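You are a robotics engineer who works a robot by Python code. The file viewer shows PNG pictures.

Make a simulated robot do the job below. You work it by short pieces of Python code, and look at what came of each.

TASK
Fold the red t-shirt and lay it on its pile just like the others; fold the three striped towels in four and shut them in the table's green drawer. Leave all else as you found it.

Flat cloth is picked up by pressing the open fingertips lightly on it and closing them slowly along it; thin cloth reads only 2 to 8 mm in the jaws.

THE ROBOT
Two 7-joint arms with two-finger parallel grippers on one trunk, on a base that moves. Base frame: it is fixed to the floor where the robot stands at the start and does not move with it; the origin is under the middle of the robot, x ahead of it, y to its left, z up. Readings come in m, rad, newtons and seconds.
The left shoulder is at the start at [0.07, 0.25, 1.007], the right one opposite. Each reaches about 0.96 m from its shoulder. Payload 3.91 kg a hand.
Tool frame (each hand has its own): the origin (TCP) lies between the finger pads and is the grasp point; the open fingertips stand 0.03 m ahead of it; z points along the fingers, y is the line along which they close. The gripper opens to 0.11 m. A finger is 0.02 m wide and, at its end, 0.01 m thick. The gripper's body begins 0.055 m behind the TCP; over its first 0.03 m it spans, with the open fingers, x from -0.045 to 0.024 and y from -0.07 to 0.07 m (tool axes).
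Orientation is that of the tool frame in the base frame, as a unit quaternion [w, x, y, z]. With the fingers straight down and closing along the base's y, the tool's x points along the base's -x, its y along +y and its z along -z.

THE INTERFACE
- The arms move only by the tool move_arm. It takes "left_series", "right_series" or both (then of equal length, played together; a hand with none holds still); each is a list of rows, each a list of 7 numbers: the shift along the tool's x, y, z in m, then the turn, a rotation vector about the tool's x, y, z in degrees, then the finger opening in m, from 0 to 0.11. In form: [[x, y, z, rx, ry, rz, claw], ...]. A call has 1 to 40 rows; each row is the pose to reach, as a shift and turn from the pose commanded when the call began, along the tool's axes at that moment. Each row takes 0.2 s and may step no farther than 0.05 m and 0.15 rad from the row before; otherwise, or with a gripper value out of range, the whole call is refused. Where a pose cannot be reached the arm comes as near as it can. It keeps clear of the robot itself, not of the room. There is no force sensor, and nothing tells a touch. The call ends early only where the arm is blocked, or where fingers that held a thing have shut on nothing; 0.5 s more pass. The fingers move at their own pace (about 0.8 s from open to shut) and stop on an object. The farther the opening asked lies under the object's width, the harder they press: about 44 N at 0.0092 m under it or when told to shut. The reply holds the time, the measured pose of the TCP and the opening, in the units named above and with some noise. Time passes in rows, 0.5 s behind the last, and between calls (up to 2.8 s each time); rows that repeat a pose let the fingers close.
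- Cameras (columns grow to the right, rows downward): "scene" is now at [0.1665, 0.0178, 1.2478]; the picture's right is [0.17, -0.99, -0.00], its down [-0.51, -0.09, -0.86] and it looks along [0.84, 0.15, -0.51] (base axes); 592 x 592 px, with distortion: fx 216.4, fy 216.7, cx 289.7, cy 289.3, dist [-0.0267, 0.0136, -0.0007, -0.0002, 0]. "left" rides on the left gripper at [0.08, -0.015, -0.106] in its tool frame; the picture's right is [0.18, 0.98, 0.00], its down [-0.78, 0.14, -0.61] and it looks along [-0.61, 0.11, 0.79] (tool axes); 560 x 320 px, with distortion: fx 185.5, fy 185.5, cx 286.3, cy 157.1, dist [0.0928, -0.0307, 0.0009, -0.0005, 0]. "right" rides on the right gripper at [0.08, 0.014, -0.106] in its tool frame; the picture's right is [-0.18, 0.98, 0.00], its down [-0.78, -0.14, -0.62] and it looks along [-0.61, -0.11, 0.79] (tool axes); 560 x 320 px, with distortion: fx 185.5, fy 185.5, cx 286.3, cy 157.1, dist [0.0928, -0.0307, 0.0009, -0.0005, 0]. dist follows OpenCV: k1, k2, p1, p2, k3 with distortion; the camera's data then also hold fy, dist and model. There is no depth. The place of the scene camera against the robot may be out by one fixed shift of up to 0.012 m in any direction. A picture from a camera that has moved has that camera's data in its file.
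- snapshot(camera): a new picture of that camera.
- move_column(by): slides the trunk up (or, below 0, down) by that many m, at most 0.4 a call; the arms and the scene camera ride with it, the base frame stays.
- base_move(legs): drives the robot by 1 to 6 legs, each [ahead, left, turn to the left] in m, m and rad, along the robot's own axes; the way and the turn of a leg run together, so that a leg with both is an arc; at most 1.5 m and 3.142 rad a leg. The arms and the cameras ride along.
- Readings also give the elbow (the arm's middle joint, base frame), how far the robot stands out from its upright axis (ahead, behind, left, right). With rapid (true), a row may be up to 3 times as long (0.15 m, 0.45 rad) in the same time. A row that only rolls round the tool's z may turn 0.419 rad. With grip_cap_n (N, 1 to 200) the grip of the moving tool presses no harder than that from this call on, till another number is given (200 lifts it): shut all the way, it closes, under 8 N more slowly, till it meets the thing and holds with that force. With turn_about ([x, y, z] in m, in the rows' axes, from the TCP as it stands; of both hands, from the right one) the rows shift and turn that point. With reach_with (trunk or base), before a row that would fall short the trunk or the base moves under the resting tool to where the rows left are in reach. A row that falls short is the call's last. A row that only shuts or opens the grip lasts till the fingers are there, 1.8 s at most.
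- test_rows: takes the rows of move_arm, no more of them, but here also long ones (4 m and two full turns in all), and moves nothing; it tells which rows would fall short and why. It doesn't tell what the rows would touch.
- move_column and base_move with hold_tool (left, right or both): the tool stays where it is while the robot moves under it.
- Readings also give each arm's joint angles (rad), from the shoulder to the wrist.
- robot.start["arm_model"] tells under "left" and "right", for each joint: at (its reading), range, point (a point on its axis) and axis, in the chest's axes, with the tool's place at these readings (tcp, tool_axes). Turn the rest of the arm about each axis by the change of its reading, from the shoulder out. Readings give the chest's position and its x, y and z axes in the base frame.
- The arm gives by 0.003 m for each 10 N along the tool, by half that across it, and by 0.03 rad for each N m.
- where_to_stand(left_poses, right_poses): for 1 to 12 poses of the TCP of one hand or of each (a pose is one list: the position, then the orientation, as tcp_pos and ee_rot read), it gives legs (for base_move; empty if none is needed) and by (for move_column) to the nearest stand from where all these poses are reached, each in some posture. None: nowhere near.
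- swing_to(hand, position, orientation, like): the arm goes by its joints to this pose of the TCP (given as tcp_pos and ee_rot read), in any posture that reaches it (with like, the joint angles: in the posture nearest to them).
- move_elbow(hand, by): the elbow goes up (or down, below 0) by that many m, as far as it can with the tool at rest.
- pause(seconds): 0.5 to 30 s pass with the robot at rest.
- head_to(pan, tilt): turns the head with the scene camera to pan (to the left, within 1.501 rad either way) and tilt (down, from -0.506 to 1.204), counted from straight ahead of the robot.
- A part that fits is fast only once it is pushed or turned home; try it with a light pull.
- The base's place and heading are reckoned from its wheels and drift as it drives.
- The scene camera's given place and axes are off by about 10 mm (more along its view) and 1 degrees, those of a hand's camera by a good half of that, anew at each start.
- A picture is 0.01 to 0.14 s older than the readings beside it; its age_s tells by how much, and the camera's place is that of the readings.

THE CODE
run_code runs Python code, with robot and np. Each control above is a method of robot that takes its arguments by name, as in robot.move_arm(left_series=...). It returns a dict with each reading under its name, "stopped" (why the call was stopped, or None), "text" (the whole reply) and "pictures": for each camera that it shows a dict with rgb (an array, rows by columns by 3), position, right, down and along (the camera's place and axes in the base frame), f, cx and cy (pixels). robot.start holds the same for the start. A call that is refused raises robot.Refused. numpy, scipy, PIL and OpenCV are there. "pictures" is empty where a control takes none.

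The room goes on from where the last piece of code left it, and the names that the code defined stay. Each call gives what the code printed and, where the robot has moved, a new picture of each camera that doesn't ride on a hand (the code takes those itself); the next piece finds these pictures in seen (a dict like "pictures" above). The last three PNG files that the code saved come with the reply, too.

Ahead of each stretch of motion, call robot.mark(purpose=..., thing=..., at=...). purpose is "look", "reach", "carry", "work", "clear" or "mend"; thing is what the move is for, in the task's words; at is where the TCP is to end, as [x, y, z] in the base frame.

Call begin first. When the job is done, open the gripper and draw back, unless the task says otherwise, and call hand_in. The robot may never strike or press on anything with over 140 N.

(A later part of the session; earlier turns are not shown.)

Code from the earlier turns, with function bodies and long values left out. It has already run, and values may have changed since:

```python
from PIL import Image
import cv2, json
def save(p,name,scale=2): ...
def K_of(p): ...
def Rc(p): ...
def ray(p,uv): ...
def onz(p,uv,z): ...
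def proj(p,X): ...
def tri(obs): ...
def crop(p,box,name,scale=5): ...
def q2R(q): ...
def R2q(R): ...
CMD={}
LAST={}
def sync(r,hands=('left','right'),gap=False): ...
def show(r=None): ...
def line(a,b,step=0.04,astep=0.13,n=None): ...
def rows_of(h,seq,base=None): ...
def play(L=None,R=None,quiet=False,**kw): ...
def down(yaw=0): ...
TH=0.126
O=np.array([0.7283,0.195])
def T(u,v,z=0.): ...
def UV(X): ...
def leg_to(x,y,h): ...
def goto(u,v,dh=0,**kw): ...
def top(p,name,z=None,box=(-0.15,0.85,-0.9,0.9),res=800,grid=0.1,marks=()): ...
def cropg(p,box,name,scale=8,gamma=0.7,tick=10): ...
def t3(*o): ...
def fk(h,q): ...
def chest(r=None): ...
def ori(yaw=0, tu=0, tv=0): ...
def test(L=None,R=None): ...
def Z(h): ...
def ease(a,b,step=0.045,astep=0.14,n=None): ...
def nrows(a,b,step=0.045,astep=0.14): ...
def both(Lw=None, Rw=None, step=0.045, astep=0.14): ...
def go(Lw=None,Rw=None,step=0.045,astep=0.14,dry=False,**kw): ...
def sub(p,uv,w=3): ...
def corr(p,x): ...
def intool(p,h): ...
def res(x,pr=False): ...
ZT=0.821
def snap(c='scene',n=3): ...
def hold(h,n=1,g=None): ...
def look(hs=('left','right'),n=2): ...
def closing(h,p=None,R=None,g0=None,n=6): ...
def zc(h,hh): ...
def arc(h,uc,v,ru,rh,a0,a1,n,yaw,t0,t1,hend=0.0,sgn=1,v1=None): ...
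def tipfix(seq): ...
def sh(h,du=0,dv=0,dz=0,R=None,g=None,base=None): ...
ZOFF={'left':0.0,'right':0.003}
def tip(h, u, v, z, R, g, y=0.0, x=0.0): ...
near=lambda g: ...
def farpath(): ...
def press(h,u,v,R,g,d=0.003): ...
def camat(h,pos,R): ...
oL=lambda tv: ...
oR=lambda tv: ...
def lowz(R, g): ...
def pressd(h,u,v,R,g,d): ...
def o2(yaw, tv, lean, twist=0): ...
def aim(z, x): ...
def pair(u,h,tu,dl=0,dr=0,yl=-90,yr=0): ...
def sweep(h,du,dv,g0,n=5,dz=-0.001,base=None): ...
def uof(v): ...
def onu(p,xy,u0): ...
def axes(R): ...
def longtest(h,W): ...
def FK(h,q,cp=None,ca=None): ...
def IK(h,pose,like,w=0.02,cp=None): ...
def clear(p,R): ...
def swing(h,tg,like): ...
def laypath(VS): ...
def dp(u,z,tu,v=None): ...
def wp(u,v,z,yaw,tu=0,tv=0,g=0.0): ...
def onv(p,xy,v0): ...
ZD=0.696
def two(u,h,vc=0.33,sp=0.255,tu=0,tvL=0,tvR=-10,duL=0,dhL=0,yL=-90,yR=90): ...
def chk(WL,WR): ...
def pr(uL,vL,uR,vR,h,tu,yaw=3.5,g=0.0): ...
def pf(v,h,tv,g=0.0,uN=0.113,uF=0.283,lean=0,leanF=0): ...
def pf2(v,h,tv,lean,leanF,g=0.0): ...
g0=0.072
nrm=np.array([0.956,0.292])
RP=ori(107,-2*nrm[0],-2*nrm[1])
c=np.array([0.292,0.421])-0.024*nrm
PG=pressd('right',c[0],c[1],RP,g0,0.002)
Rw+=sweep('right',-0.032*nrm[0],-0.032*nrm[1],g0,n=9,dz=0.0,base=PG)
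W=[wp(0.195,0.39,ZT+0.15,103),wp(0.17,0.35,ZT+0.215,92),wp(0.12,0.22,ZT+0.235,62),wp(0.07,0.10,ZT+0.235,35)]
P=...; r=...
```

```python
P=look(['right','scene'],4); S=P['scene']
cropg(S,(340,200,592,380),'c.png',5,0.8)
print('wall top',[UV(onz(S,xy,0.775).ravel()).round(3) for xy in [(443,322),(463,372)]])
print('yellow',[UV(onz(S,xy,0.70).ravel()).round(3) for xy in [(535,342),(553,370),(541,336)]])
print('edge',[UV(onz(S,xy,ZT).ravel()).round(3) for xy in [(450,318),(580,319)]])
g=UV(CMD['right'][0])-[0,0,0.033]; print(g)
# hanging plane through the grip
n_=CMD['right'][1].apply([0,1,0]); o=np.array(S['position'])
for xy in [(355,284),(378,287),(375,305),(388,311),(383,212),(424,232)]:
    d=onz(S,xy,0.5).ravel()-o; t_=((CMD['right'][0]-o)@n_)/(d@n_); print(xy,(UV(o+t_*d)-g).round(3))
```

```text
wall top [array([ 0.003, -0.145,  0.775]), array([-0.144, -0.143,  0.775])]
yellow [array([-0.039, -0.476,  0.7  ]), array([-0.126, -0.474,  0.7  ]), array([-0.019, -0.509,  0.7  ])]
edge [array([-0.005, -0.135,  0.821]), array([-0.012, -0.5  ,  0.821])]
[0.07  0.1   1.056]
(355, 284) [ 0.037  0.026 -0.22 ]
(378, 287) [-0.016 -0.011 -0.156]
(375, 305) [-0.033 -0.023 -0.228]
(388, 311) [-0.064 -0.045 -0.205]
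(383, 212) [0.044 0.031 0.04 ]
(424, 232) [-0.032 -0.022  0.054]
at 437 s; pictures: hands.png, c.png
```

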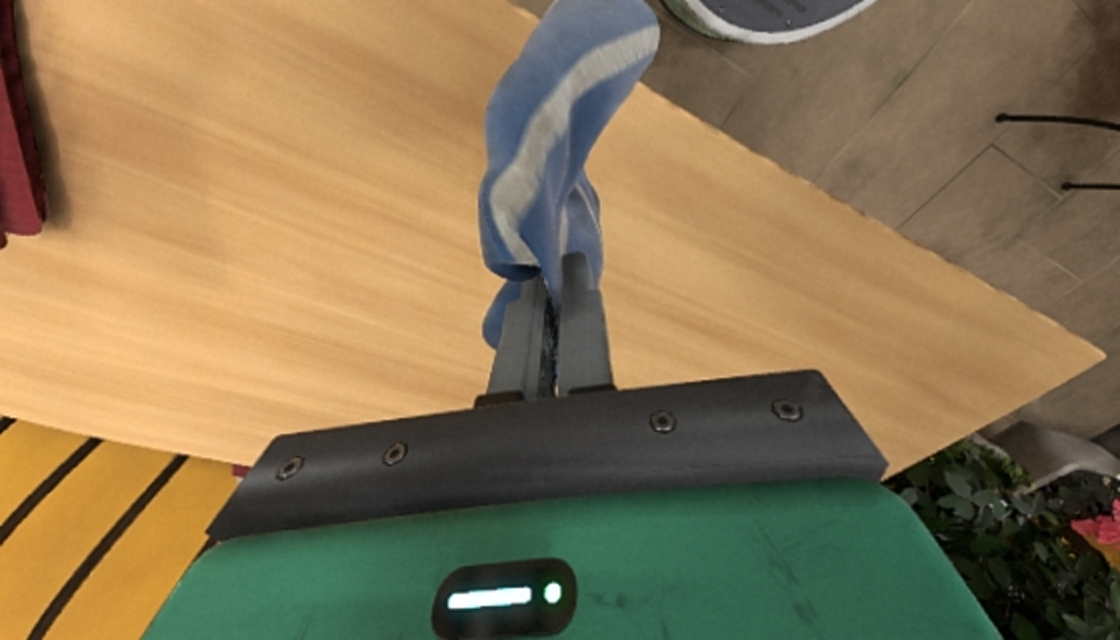

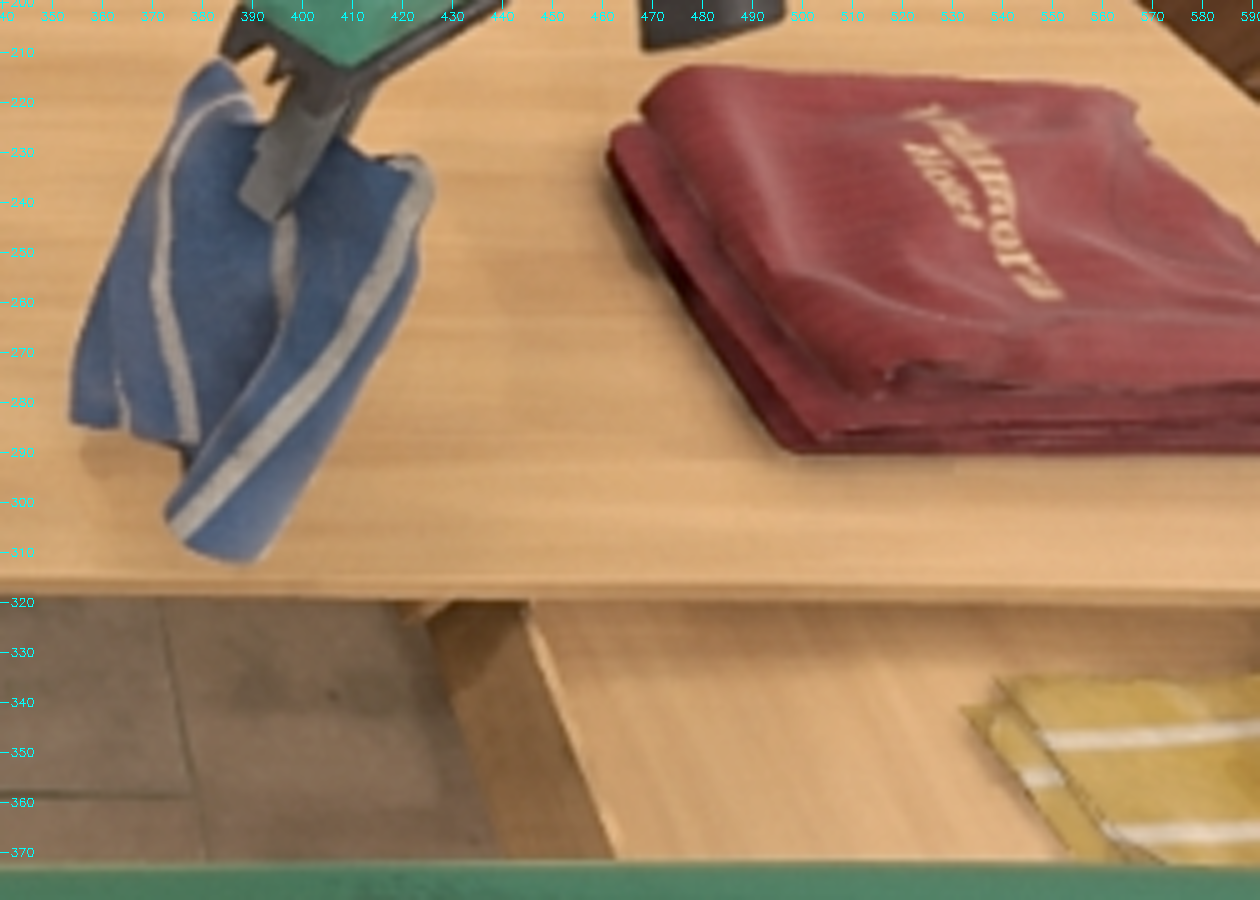

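```python
W=[wp(-0.03,-0.02,ZT+0.215,12,0,5),wp(-0.088,-0.085,ZD+0.27,0,0,12),wp(-0.092,-0.115,ZD+0.22,-1,0,14),wp(-0.092,-0.20,ZD+0.172,-1,0,16),wp(-0.092,-0.27,ZD+0.137,-1,0,16),wp(-0.09,-0.35,ZD+0.115,-1,0,14),wp(-0.087,-0.392,ZD+0.06,-1,0,12)]
st=[0.035,0.03,0.022,0.028,0.03,0.03,0.024]
r=go(None,W,step=st,dry=True)
if 'every' in r['text']:
    r=go(None,W,step=st)
    P=look(['right','scene'],3)
    top(P['scene'],'top.png',z=0.705,box=(-0.2,0.05,-0.6,-0.1),res=2000,grid=0.05)
```

```text
every row is in reach
left [1.0444 0.91   1.0404] cmd [1.0447 0.9104 1.0403] gap 0.0503 roterr 0.1 elbow [0.644, 0.971, 1.1531] q [1.421, 0.59, -1.136, 1.005, 1.196, -1.592, 0.351]
right [ 0.6931 -0.2107  0.7868] cmd [ 0.692  -0.211   0.7883] gap 0.0035 roterr 0.3 elbow [0.405, -0.1722, 1.1921] q [1.408, 1.696, -2.054, 1.431, 1.929, -1.014, -0.429]
t 442.6 base [0.2919, 0.4698, 0.117] chest [0.2956, 0.4675, 1.196] stopped None
at 443 s; pictures: scene, hands.png, top.png
```

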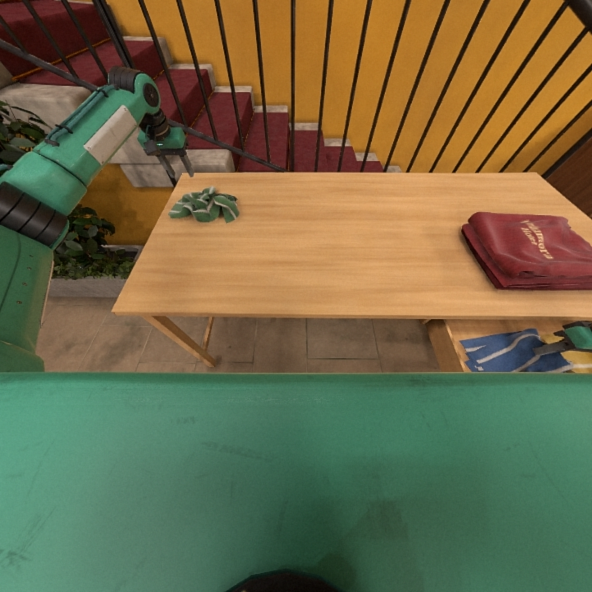

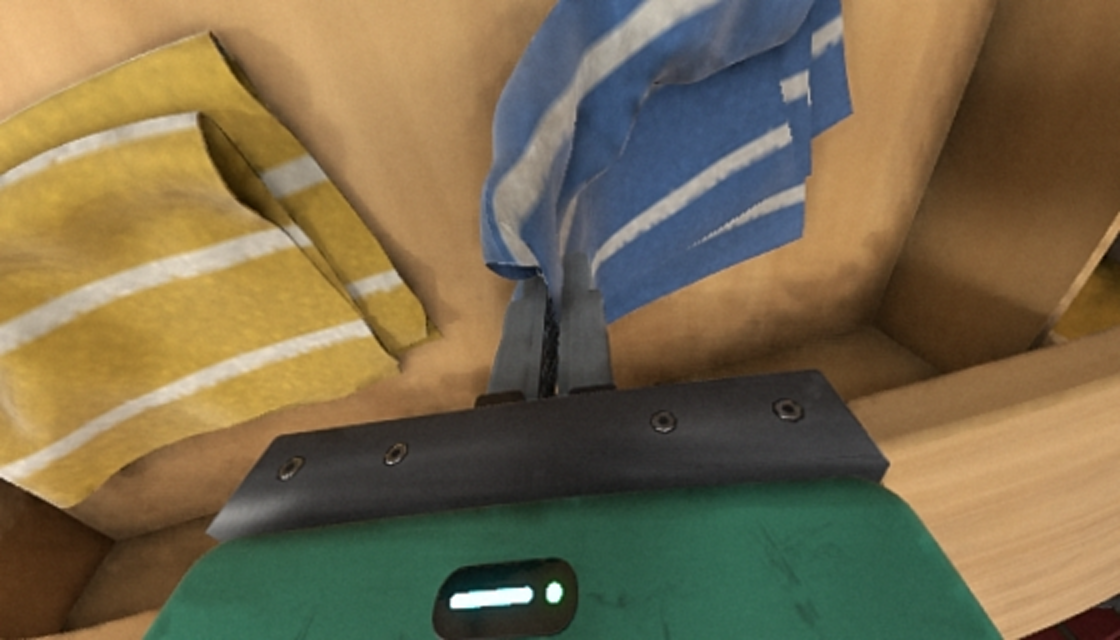

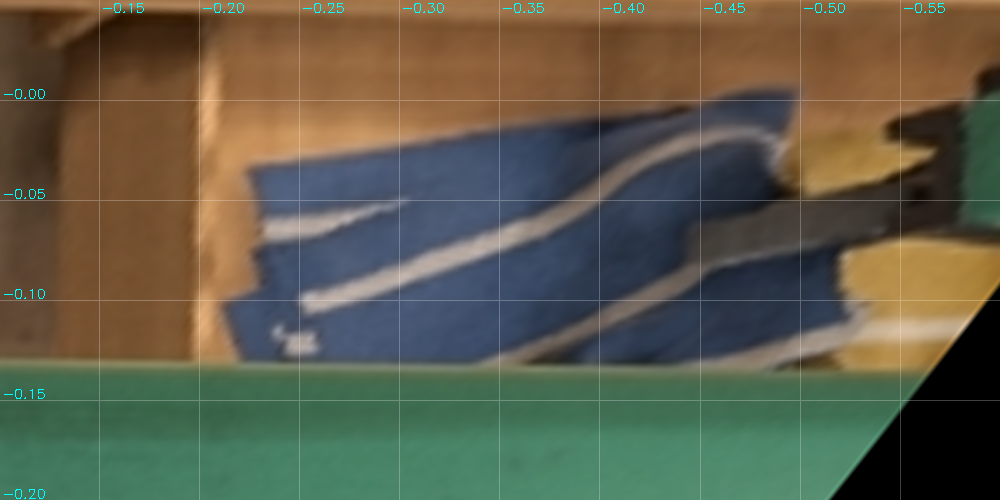

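```python
W=[wp(-0.087,-0.408,ZD+0.028,-1,0,12),wp(-0.087,-0.412,ZD+0.014,-1,0,12)]
_,Rw=both(None,W,step=0.016)
r=play(None,Rw,quiet=True)
W=[wp(-0.087,-0.428,ZD+0.02,-1,0,10,0.04),wp(-0.09,-0.434,ZD+0.07,-1,0,6,0.045),wp(-0.125,-0.36,ZD+0.19,-1,0,0,0.06)]
robot.mark(purpose='clear',thing='blue striped towel',at=[float(x) for x in W[-1][0]])
r=go(None,W,step=[0.004,0.02,0.04])
P=look(['right','scene'],5)
top(P['right'],'top.png',z=0.705,box=(-0.3,0.08,-0.6,-0.12),res=2300,grid=0.05)
```

```text
left [1.0445 0.91   1.0405] cmd [1.0447 0.9104 1.0403] gap 0.0503 roterr 0.1 elbow [0.644, 0.971, 1.1549] q [1.415, 0.588, -1.138, 1.004, 1.196, -1.587, 0.351]
right [ 0.6493 -0.1774  0.9176] cmd [ 0.6495 -0.1779  0.919 ] gap 0.0595 roterr 0.3 elbow [0.292, -0.1589, 1.218] q [1.424, 1.991, -1.728, 1.878, 1.543, -1.271, -0.106]
t 447.5 base [0.2919, 0.4698, 0.117] chest [0.2952, 0.4676, 1.199] stopped None
at 448 s; pictures: scene, hands.png, top.png
```

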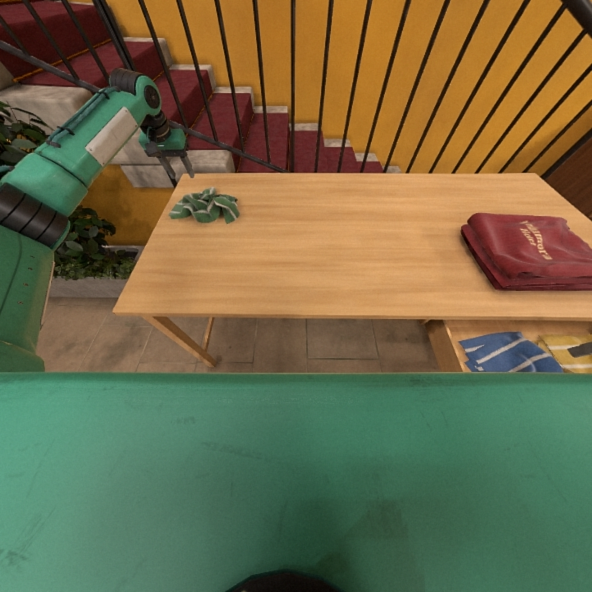

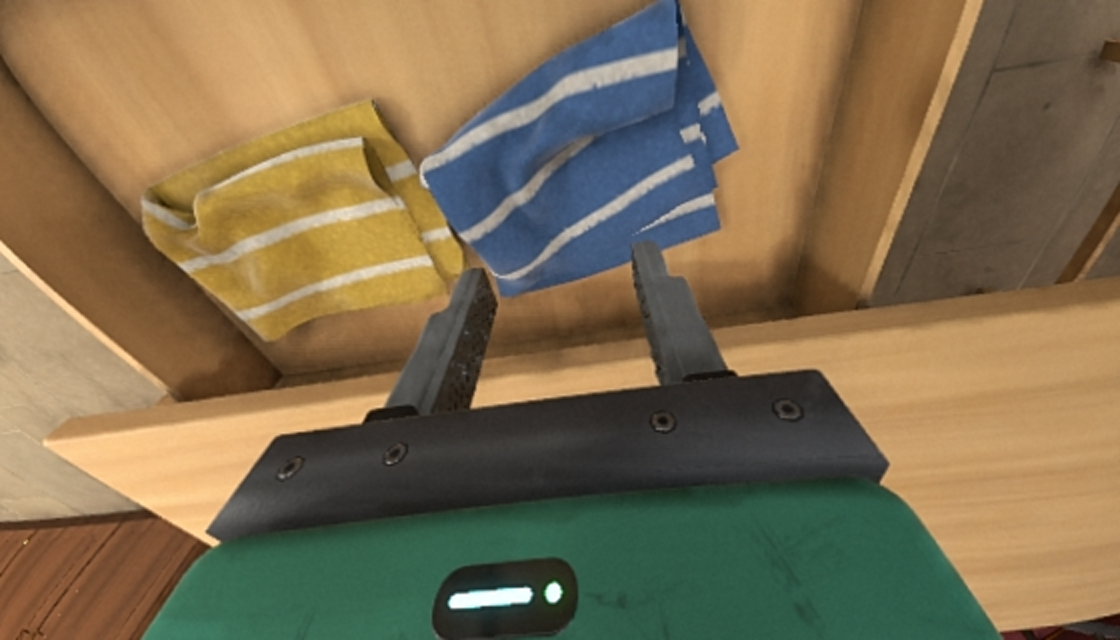

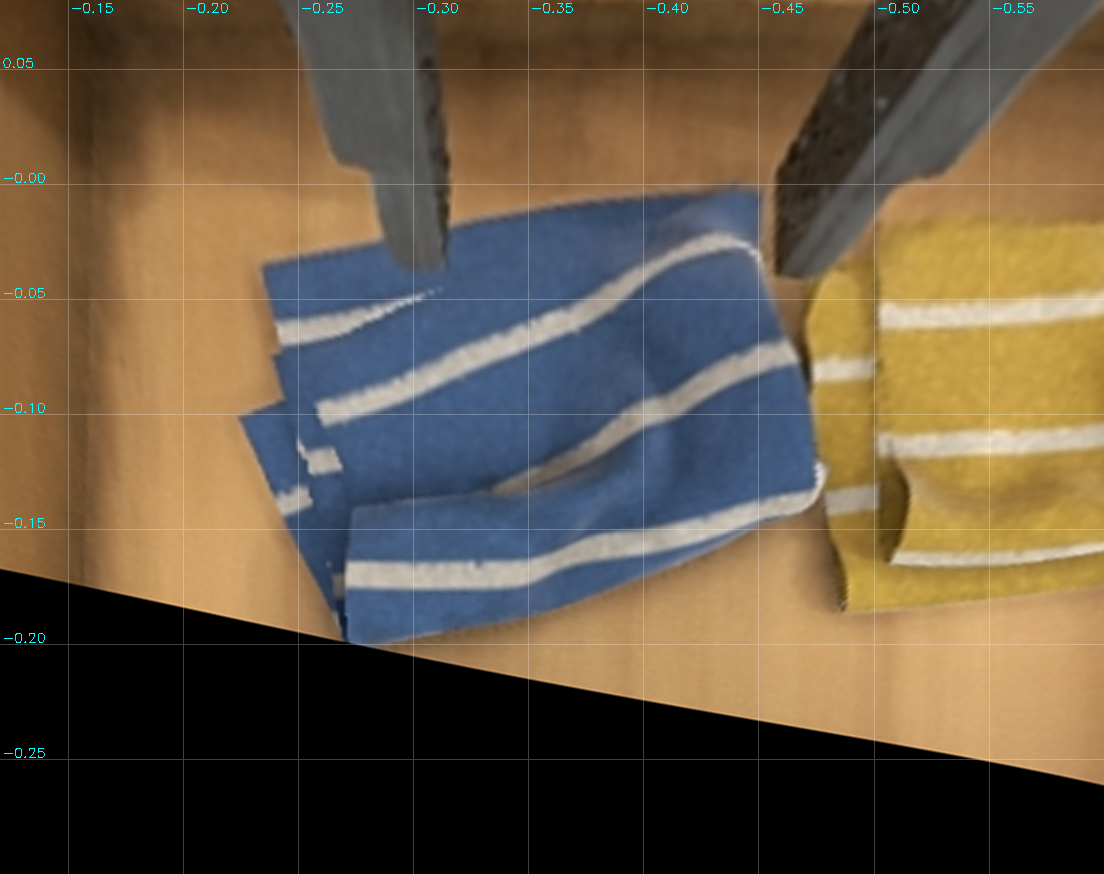

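```python
BD=P['right']
cropg(BD,(290,20,390,135),'c.png',9,0.6)
def pose7(w): return [float(x) for x in w[0]]+[float(x) for x in R2q(w[1])]
for tu,tv in ((10,0),(15,-10)):
    Lp=[tip('left',-0.062,-0.27,ZD+0.002,ori(10,tu,tv),0),tip('left',-0.09,-0.24,ZD+0.2,ori(10,tu,tv),0)]
    Rp=[tip('right',-0.17,-0.40,ZD+0.10,ori(10,0,10),0)]
    r=robot.where_to_stand(left_poses=[pose7(w) for w in Lp],right_poses=[pose7(w) for w in Rp])
    print(r['text'] if isinstance(r,dict) else r)
```

```text
legs: [[0.0, -0.375, 0.0]]
by: 0.0
legs: [[0.0, -0.3, 0.0]]
by: -0.1
at 448 s; pictures: scene, c.png
```

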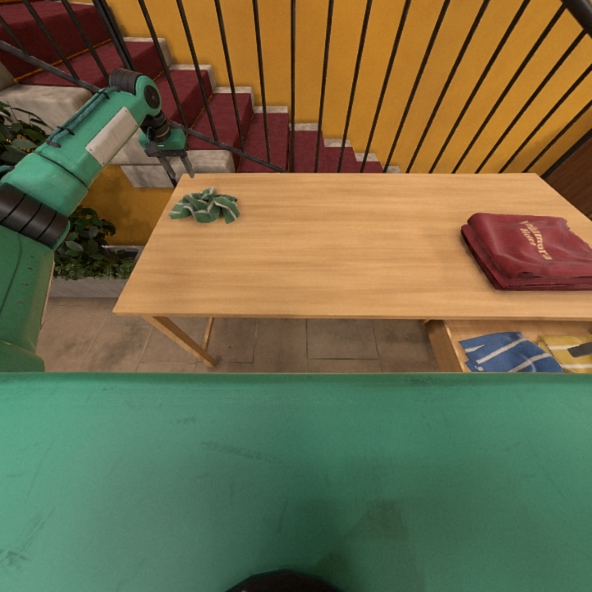

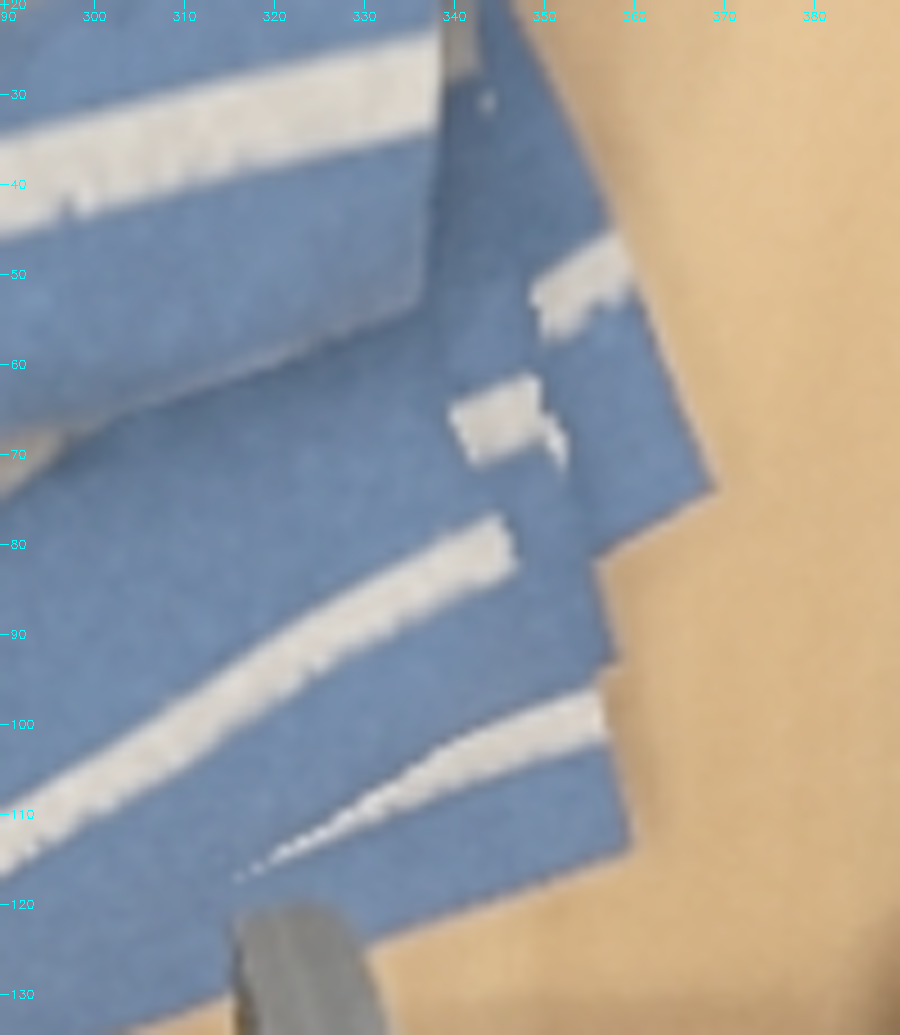

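```python
show()
```

```text
left [1.0445 0.91   1.0405] cmd [1.0447 0.9104 1.0403] gap 0.0503 roterr 0.1 elbow [0.644, 0.971, 1.1549] q [1.415, 0.588, -1.138, 1.004, 1.196, -1.587, 0.351]
right [ 0.6493 -0.1774  0.9176] cmd [ 0.6495 -0.1779  0.919 ] gap 0.0595 roterr 0.3 elbow [0.292, -0.1589, 1.218] q [1.424, 1.991, -1.728, 1.878, 1.543, -1.271, -0.106]
t 447.5 base [0.2919, 0.4698, 0.117] chest [0.2952, 0.4676, 1.199] stopped None
at 448 s; pictures: none, as the robot has not moved
```

```python
D=look(('left','right','scene'),3)
S0=D['scene']; 
Image.fromarray(cv2.resize(S0['rgb'],None,fx=2,fy=2,interpolation=cv2.INTER_CUBIC)).save('scene.png')
top(D['right'],'t1.png',z=ZD+0.005,box=(-0.36,0.08,-0.78,-0.1),res=1700,grid=0.05);
print(ZOFF, O, TH)
```

```text
{'left': 0.0, 'right': 0.003} [0.7283 0.195 ] 0.126
at 448 s; pictures: hands.png, scene.png, t1.png
```

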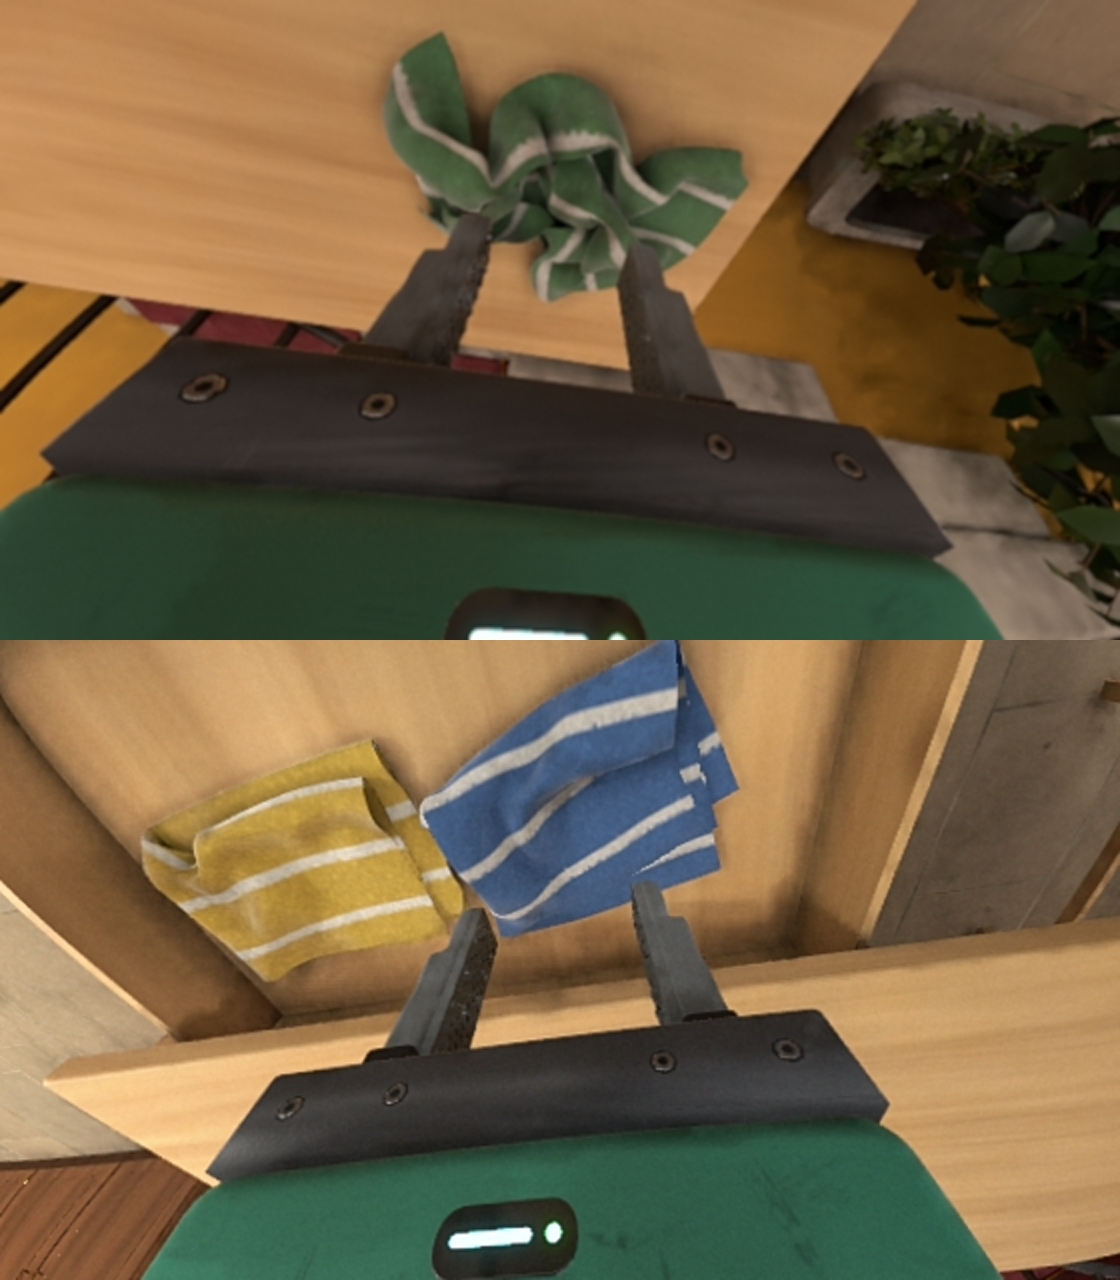

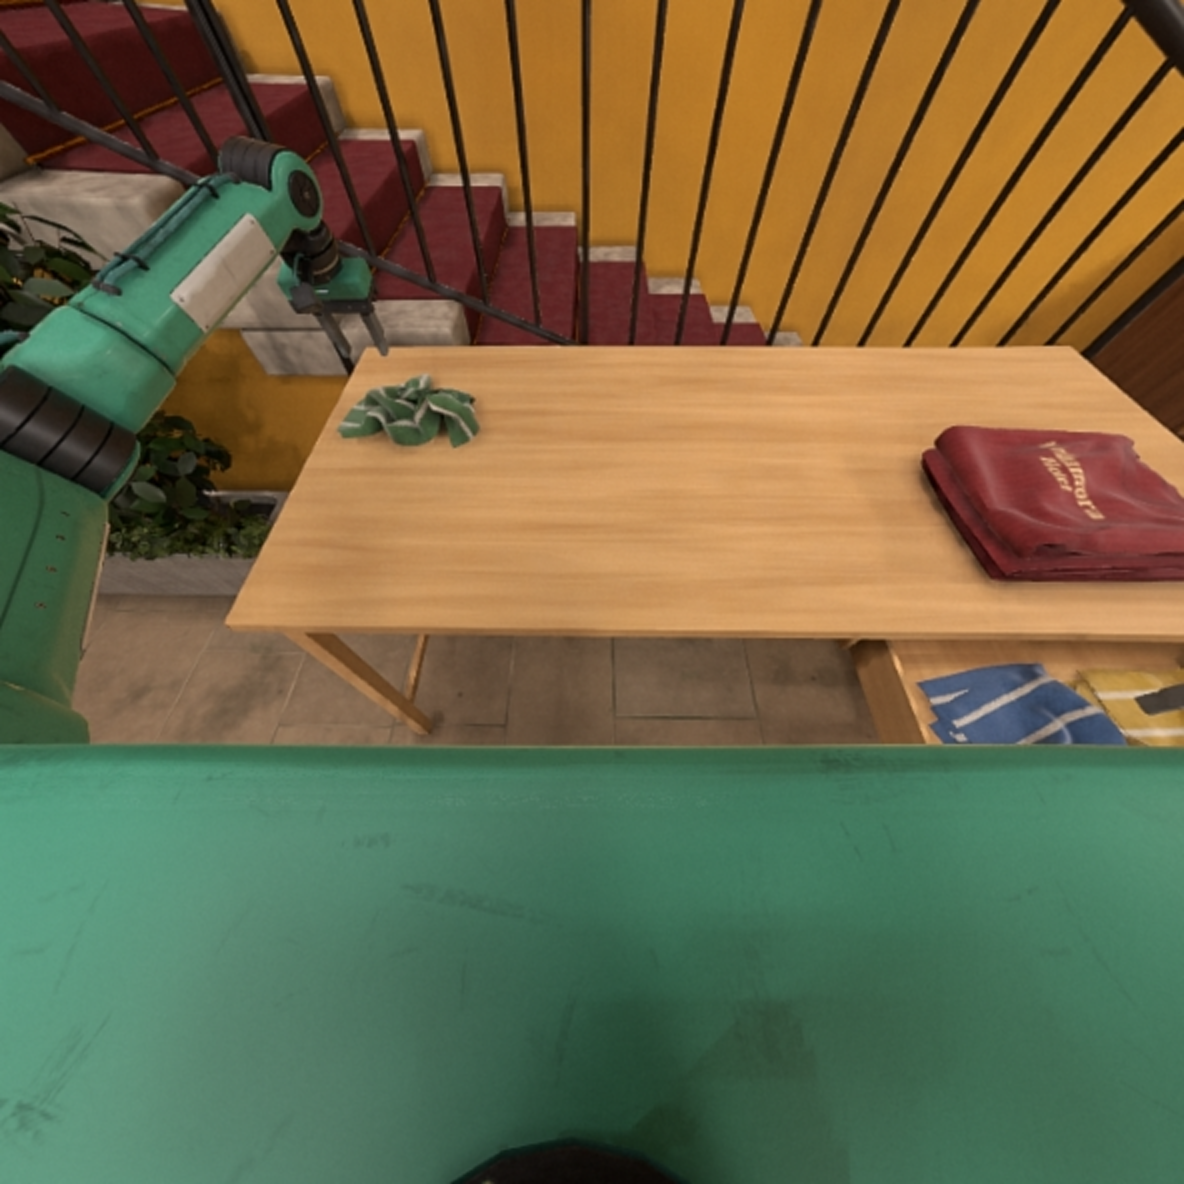

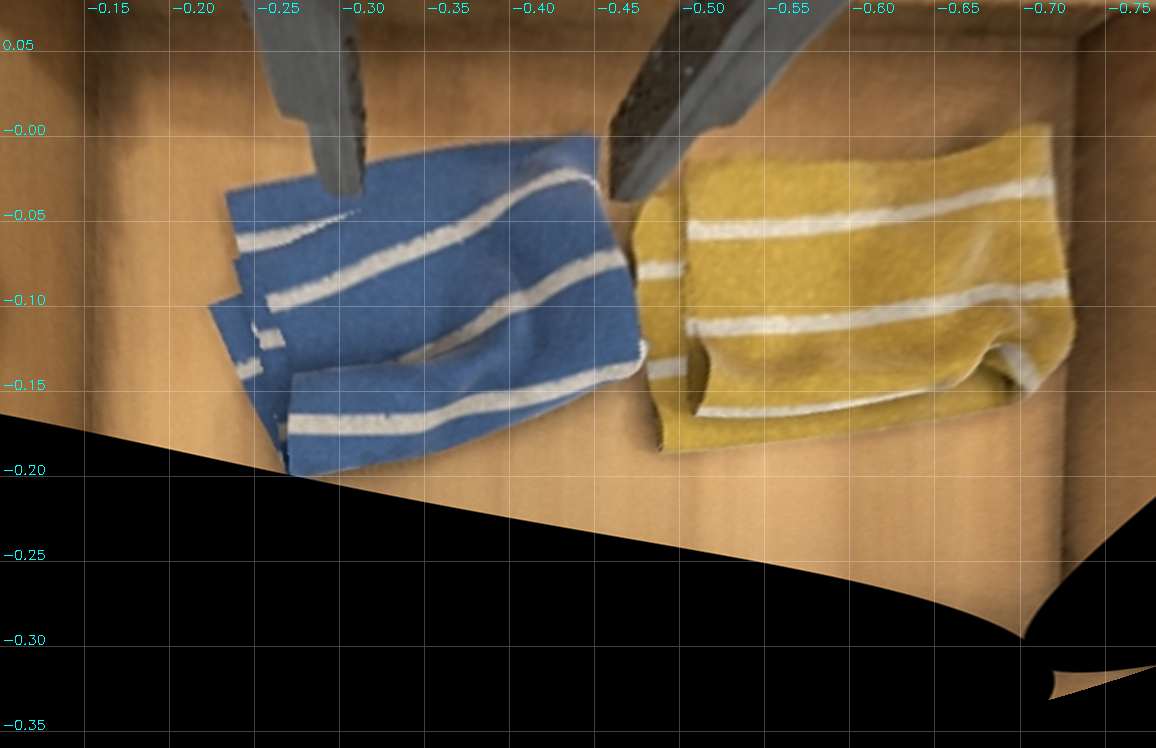

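```python
BR0=D['right']; GL1=D['left']
raw=top(BR0,None,z=ZD+0.003,box=(-0.2,0.02,-0.40,-0.18),res=4500,grid=0)
top(dict(BR0,rgb=(255*(BR0['rgb']/255.)**0.7).astype(np.uint8)),'t1.png',z=ZD+0.003,box=(-0.2,0.02,-0.40,-0.18),res=4500,grid=0.02);
cropg(GL1,(180,5,390,165),'t2.png',scale=6)
for h in('left','right'):
    print(h,[np.round(j['range'],2).tolist() for j in robot.start['arm_model'][h]['joints']] if isinstance(robot.start['arm_model'][h],dict) and 'joints' in robot.start['arm_model'][h] else robot.start['arm_model'][h])
print({k:v for k,v in LAST.items() if k!='text'})
```

```text
left {'at': [1.78861, 0.54437, -1.47585, 1.92457, 1.81357, -1.69332, 1.41127], 'range': [[-1.15192, 2.96706], [-0.40143, 2.56563], [-2.56563, 2.56563], [0.03491, 2.51327], [-2.86234, 2.86234], [-2.00713, 2.00713], [-3.00197, 3.00197]], 'point': [[0.0662, 0.1755, 0.0004], [0.0662, 0.2511, 0.0003], [0.1663, 0.3133, 0.0228], [0.4096, 0.4413, 0.0794], [0.448, 0.3293, 0.0996], [0.489, 0.0832, 0.1321], [0.4896, 0.0829, 0.0771]], 'axis': [[0.0, -1.0, 0.0011], [-0.2198, 0.001, 0.9756], [-0.8345, -0.5181, -0.1874], [0.2667, -0.0822, -0.9603], [-0.1632, 0.9781, -0.129], [-0.9861, -0.1657, -0.0094], [-0.0104, 0.0052, 0.9999]], 'slides': [False, False, False, False, False, False, False], 'tcp': [0.491, 0.0822, -0.0579], 'tool_axes': [[-0.9999, -0.007, -0.0104], [-0.0069, 1.0, -0.0053], [0.0104, -0.0052, -0.9999]]}
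right {'at': [1.9237, 1.12923, -1.72421, 1.68651, 1.7277, -1.71566, 0.5599], 'range': [[-1.15192, 2.96706], [-0.40143, 2.56563], [-2.56563, 2.56563], [0.03491, 2.51327], [-2.86234, 2.86234], [-2.00713, 2.00713], [-3.00197, 3.00197]], 'point': [[0.0662, -0.1733, 0.0008], [0.0662, -0.2489, 0.0009], [0.1143, -0.3574, 0.0189], [0.2442, -0.602, 0.0643], [0.3535, -0.5569, 0.0854], [0.5644, -0.4251, 0.1232], [0.5651, -0.4256, 0.0682]], 'axis': [[0.0, -1.0, 0.0011], [0.3492, -0.001, -0.937], [0.4005, -0.9039, 0.1502], [-0.2157, 0.0663, 0.9742], [0.8383, 0.5241, 0.1499], [0.5282, -0.849, 0.0143], [0.0124, -0.0092, -0.9999]], 'slides': [False, False, False, False, False, False, False], 'tcp': [0.5668, -0.4268, -0.0668], 'tool_axes': [[-0.9999, 0.0032, -0.0124], [0.0033, 1.0, -0.0091], [0.0124, -0.0092, -0.9999]]}
{'stopped': None, 'time_s': 447.5, 'left_tcp_pos': [1.0445, 0.91, 1.0405], 'left_ee_rot': [0.105, -0.062, 0.993, 0.007], 'left_finger_gap': 0.0503, 'left_joint angles': [1.415, 0.588, -1.138, 1.004, 1.196, -1.587, 0.351], 'left_elbow': [0.644, 0.971, 1.1549], 'right_tcp_pos': [0.6493, -0.1774, 0.9176], 'right_ee_rot': [0.001, -0.055, 0.998, 0.002], 'right_finger_gap': 0.0595, 'right_joint angles': [1.424, 1.991, -1.728, 1.878, 1.543, -1.271, -0.106], 'right_elbow': [0.292, -0.1589, 1.218], 'trunk travel left (down, up)': [-0.635, 0.305], 'robot x, y, heading': [0.2919, 0.4698, 0.117], 'stands out': [0.83, 0.29, 0.54, 0.74], 'chest position': [0.2952, 0.4676, 1.199], 'chest axes': [[0.9929, 0.119, -0.0029], [-0.119, 0.9929, 0.0011], [0.003, -0.0008, 1.0]], 'head pan, tilt': [0.002, 1.002], 'arm_model': {'left': {'at': [1.78861, 0.54437, -1.47585, 1.92457, 1.81357, -1.69332, 1.41127], 'range': [[-1.15192, 2.96706], [-0.40143, 2.56563], [-2.56563, 2.56563], [0.03491, 2.51327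], [-2.86234, 2.86234], [-2.00713, 2.00713], [-3.00197, 3.00197]], 'point': [[0.0662, 0.1755, 0.0004], [0.0662, 0.2511, 0.0003], [0.1663, 0.3133, 0.0228], [0.4096, 0.4413, 0.0794], [0.448, 0.3293, 0.0996], [0.489, 0.0832, 0.1321], [0.4896, 0.0829, 0.0771]], 'axis': [[0.0, -1.0, 0.0011], [-0.2198, 0.001, 0.9756], [-0.8345, -0.5181, -0.1874], [0.2667, -0.0822, -0.9603], [-0.1632, 0.9781, -0.129], [-0.9861, -0.1657, -0.0094], [-0.0104, 0.0052, 0.9999]], 'slides': [False, False, False, False, False, False, False], 'tcp': [0.491, 0.0822, -0.0579], 'tool_axes': [[-0.9999, -0.007, -0.0104], [-0.0069, 1.0, -0.0053], [0.0104, -0.0052, -0.9999]]}, 'right': {'at': [1.9237, 1.12923, -1.72421, 1.68651, 1.7277, -1.71566, 0.5599], 'range': [[-1.15192, 2.96706], [-0.40143, 2.56563], [-2.56563, 2.56563], [0.03491, 2.51327], [-2.86234, 2.86234], [-2.00713, 2.00713], [-3.00197, 3.00197]], 'point': [[0.0662, -0.1733, 0.0008], [0.0662, -0.2489, 0.0009], [0.1143, -0.3574, 0.0189], [0.2442, -0.602, 0.0643], [0.3535, -0.5569, 0.0854], [0.5644, -0.4251, 0.1232], [0.5651, -0.4256, 0.0682]], 'axis': [[0.0, -1.0, 0.0011], [0.3492, -0.001, -0.937], [0.4005, -0.9039, 0.1502], [-0.2157, 0.0663, 0.9742], [0.8383, 0.5241, 0.1499], [0.5282, -0.849, 0.0143], [0.0124, -0.0092, -0.9999]], 'slides': [False, False, False, False, False, False, False], 'tcp': [0.5668, -0.4268, -0.0668], 'tool_axes': [[-0.9999, 0.0032, -0.0124], [0.0033, 1.0, -0.0091], [0.0124, -0.0092, -0.9999]]}}, "left joints allow a turn about the tool's z of": [3.316, -2.793], "right joints allow a turn about the tool's z of": [2.967, -2.793]}
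at 448 s; pictures: t1.png, t2.png
```

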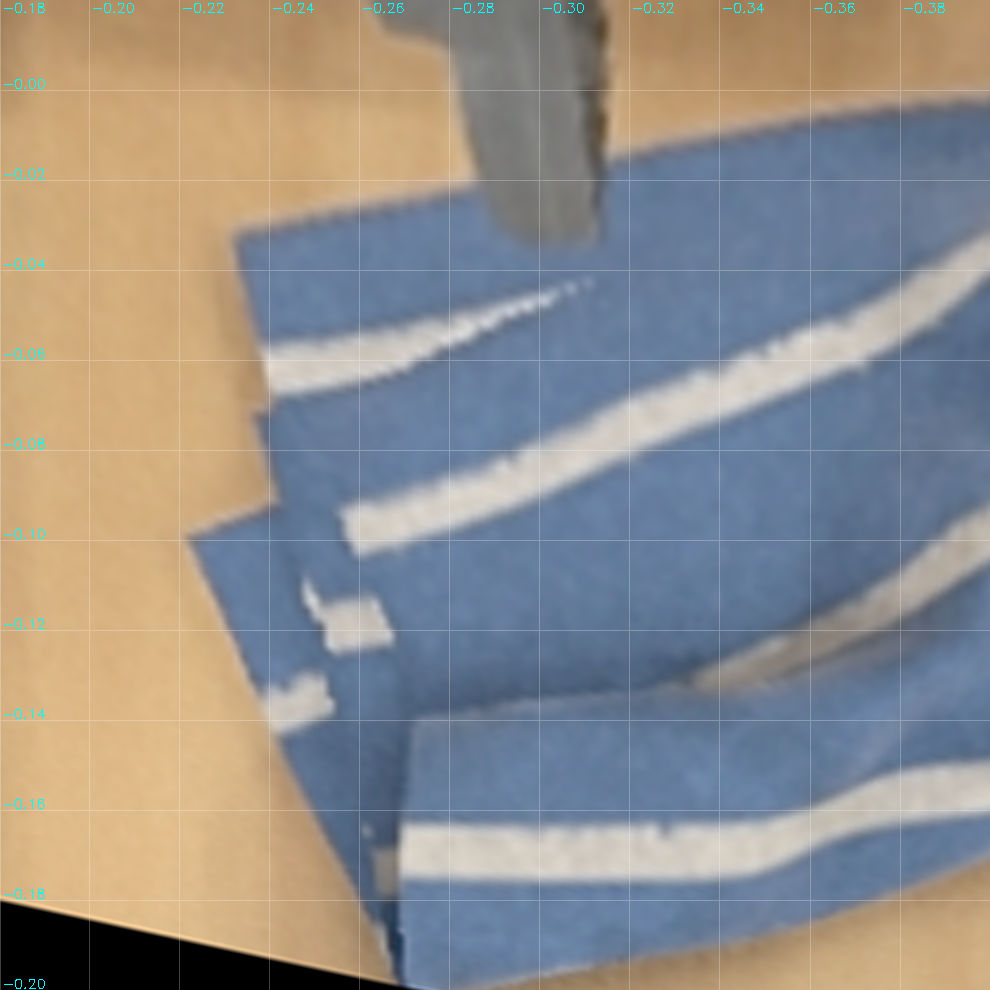

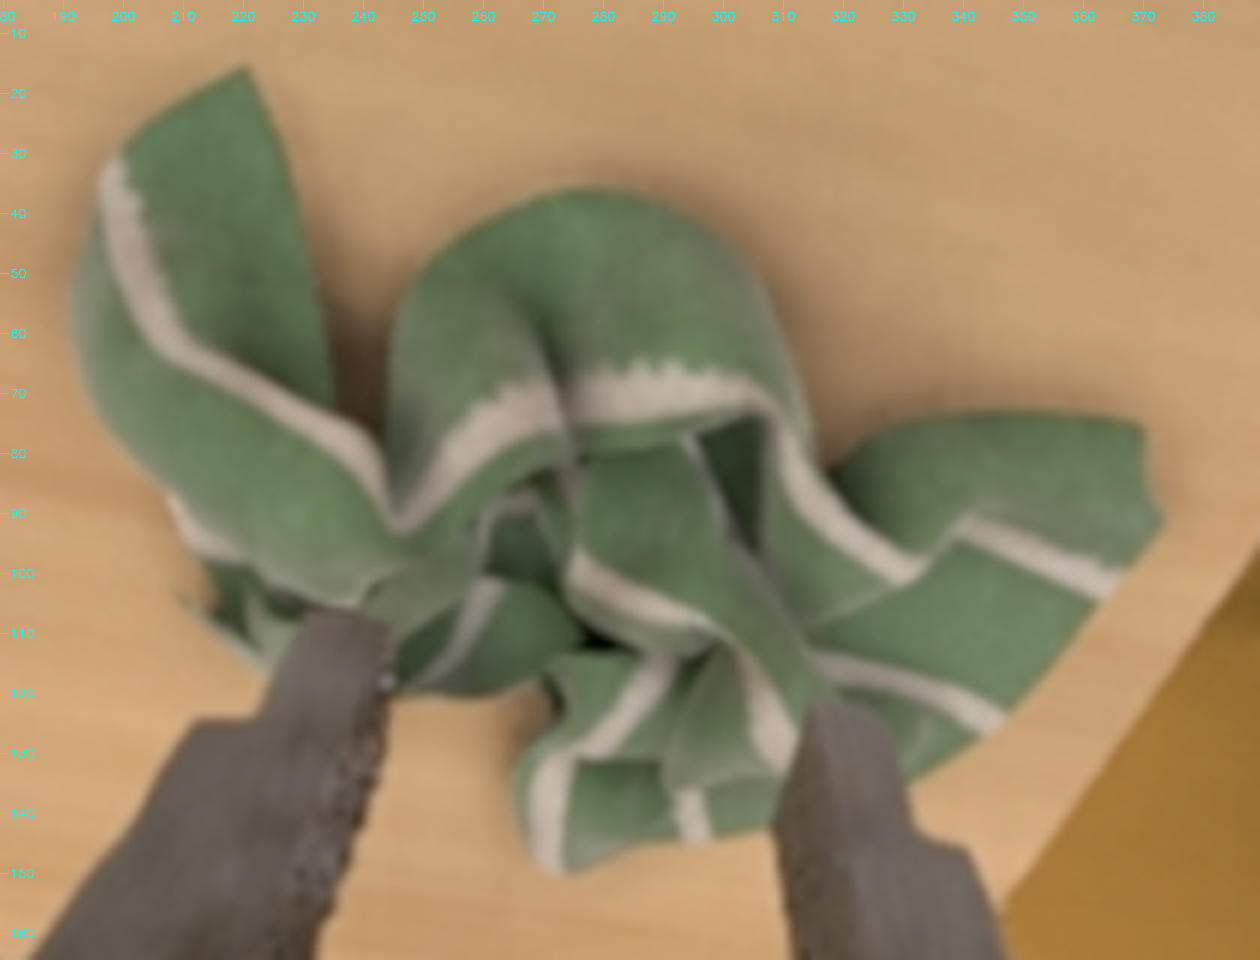

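```python
for xy in [(100,(1063-640)/2),(500,(945-640)/2),(550,(925-640)/2)]:
    pass
RC=ori(5,17,0)
W=[tip('right',-0.056,-0.268,ZD+0.045,RC,0.045)]
go(None,W,dry=True)
robot.mark(purpose='mend',thing='blue striped towel',at=[float(x) for x in W[-1][0]])
go(None,W)
D=look(('right',),3); BR1=D['right']
top(dict(BR1,rgb=(255*(BR1['rgb']/255.)**0.7).astype(np.uint8)),'t1.png',z=ZD+0.003,box=(-0.16,0.04,-0.38,-0.18),res=4500,grid=0.02);
top(BR0,'t2.png',z=ZT,box=(-0.06,0.06,-0.45,-0.15),res=3500,grid=0.02);
```

```text
every row is in reach
left [1.0444 0.91   1.0405] cmd [1.0447 0.9104 1.0403] gap 0.0503 roterr 0.1 elbow [0.644, 0.971, 1.1531] q [1.421, 0.588, -1.136, 1.004, 1.196, -1.593, 0.351]
right [ 0.6989 -0.0799  0.7719] cmd [ 0.6977 -0.079   0.7727] gap 0.0446 roterr 0.1 elbow [0.375, -0.1718, 1.1989] q [1.356, 1.77, -2.107, 1.943, 1.161, -0.585, 0.271]
t 449.8 base [0.2919, 0.4698, 0.117] chest [0.2955, 0.4678, 1.1953] stopped None
at 450 s; pictures: scene, hands.png, t1.png, t2.png
```

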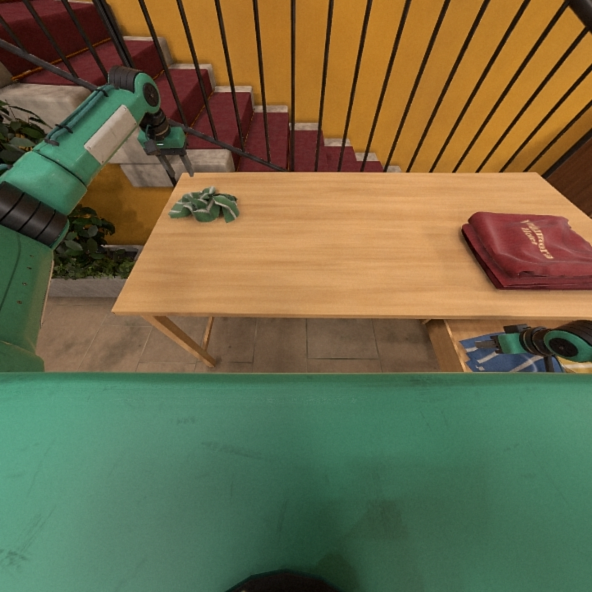

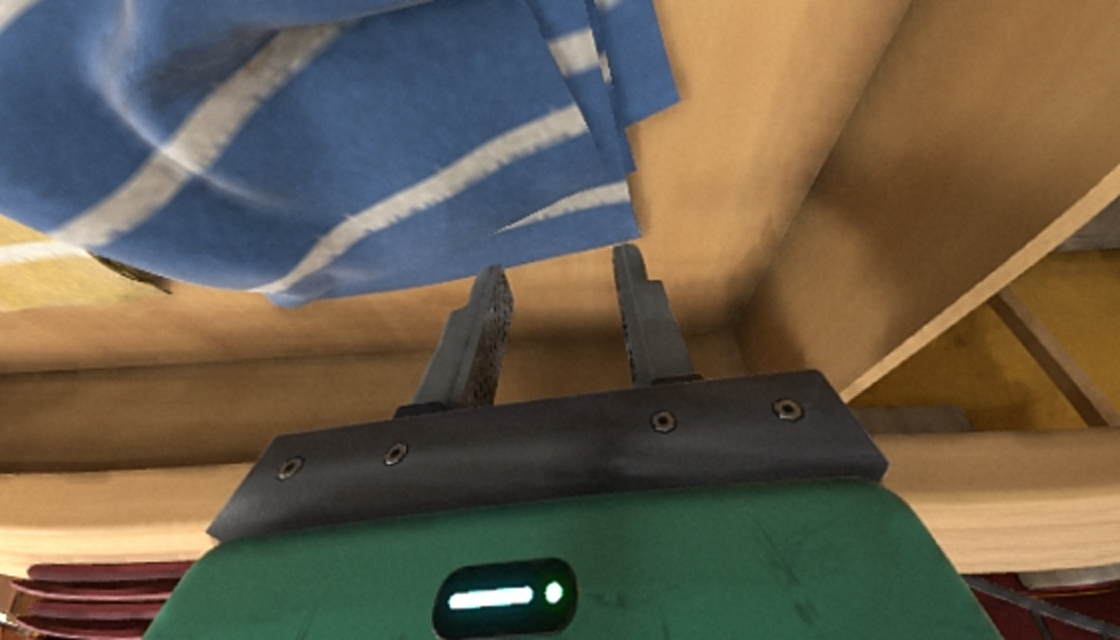

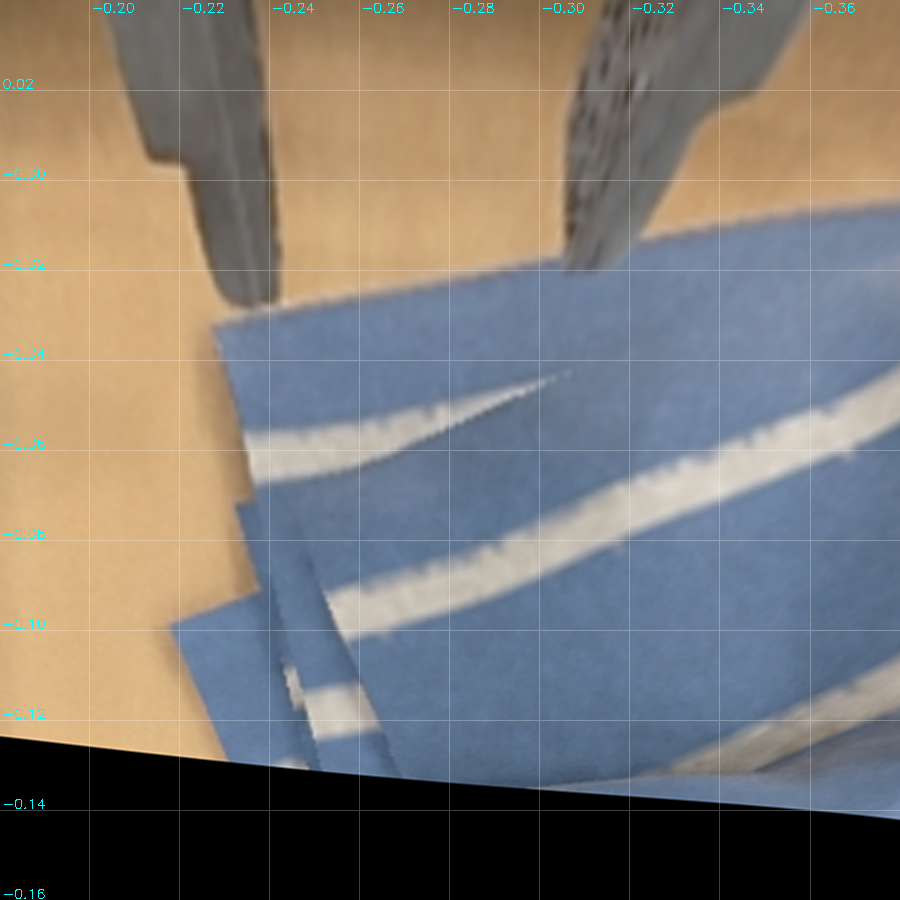

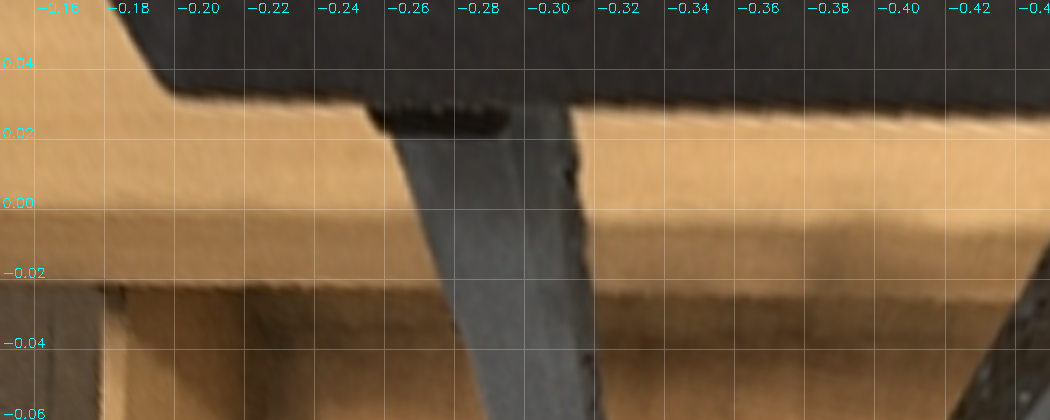

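```python
def pressD(h,u,v,R,g,d): return tip(h,u,v,ZD-0.001+lowz(R,g)-d,R,g)
RC=ori(6,16,0)
P=pressD('right',-0.044,-0.2665,RC,0.045,0.001)
robot.mark(purpose='mend',thing='blue striped towel',at=[float(x) for x in P[0]])
_,R=both(None,[sh('right',0,0,0.012,base=P),P],step=[0.03,0.007])
R+= [P]+closing('right',P[0],RC,0.045,6)
r=play(None,R); print(UV(np.array(r['right_tcp_pos'])+RC.apply([0,0,0.03])))
go(None,[sh('right',-0.008,0,0.04)],step=0.02)
D=look(('right',),2)
```

```text
left [1.0443 0.9103 1.0404] cmd [1.0447 0.9104 1.0403] gap 0.0503 roterr 0.1 elbow [0.6438, 0.971, 1.1551] q [1.415, 0.59, -1.138, 1.005, 1.196, -1.588, 0.351]
right [ 0.7117 -0.0768  0.7299] cmd [ 0.7099 -0.076   0.7295] gap 0.001 roterr 0.5 elbow [0.426, -0.17, 1.1909] q [1.3, 1.637, -2.168, 1.843, 1.08, -0.476, 0.387]
t 458.3 base [0.2919, 0.4698, 0.117] chest [0.2955, 0.4679, 1.1991] stopped None
[-0.0424 -0.2676  0.7011]
left [1.0442 0.9103 1.0407] cmd [1.0447 0.9104 1.0403] gap 0.0503 roterr 0.2 elbow [0.6438, 0.971, 1.1551] q [1.415, 0.59, -1.138, 1.005, 1.196, -1.588, 0.351]
right [ 0.7034 -0.0769  0.7693] cmd [ 0.702  -0.077   0.7695] gap 0.0006 roterr 0.5 elbow [0.388, -0.1719, 1.202] q [1.312, 1.738, -2.08, 1.929, 1.143, -0.578, 0.29]
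t 459.3 base [0.2919, 0.4698, 0.117] chest [0.2953, 0.4677, 1.1991] stopped None
at 459 s; pictures: scene, hands.png
```

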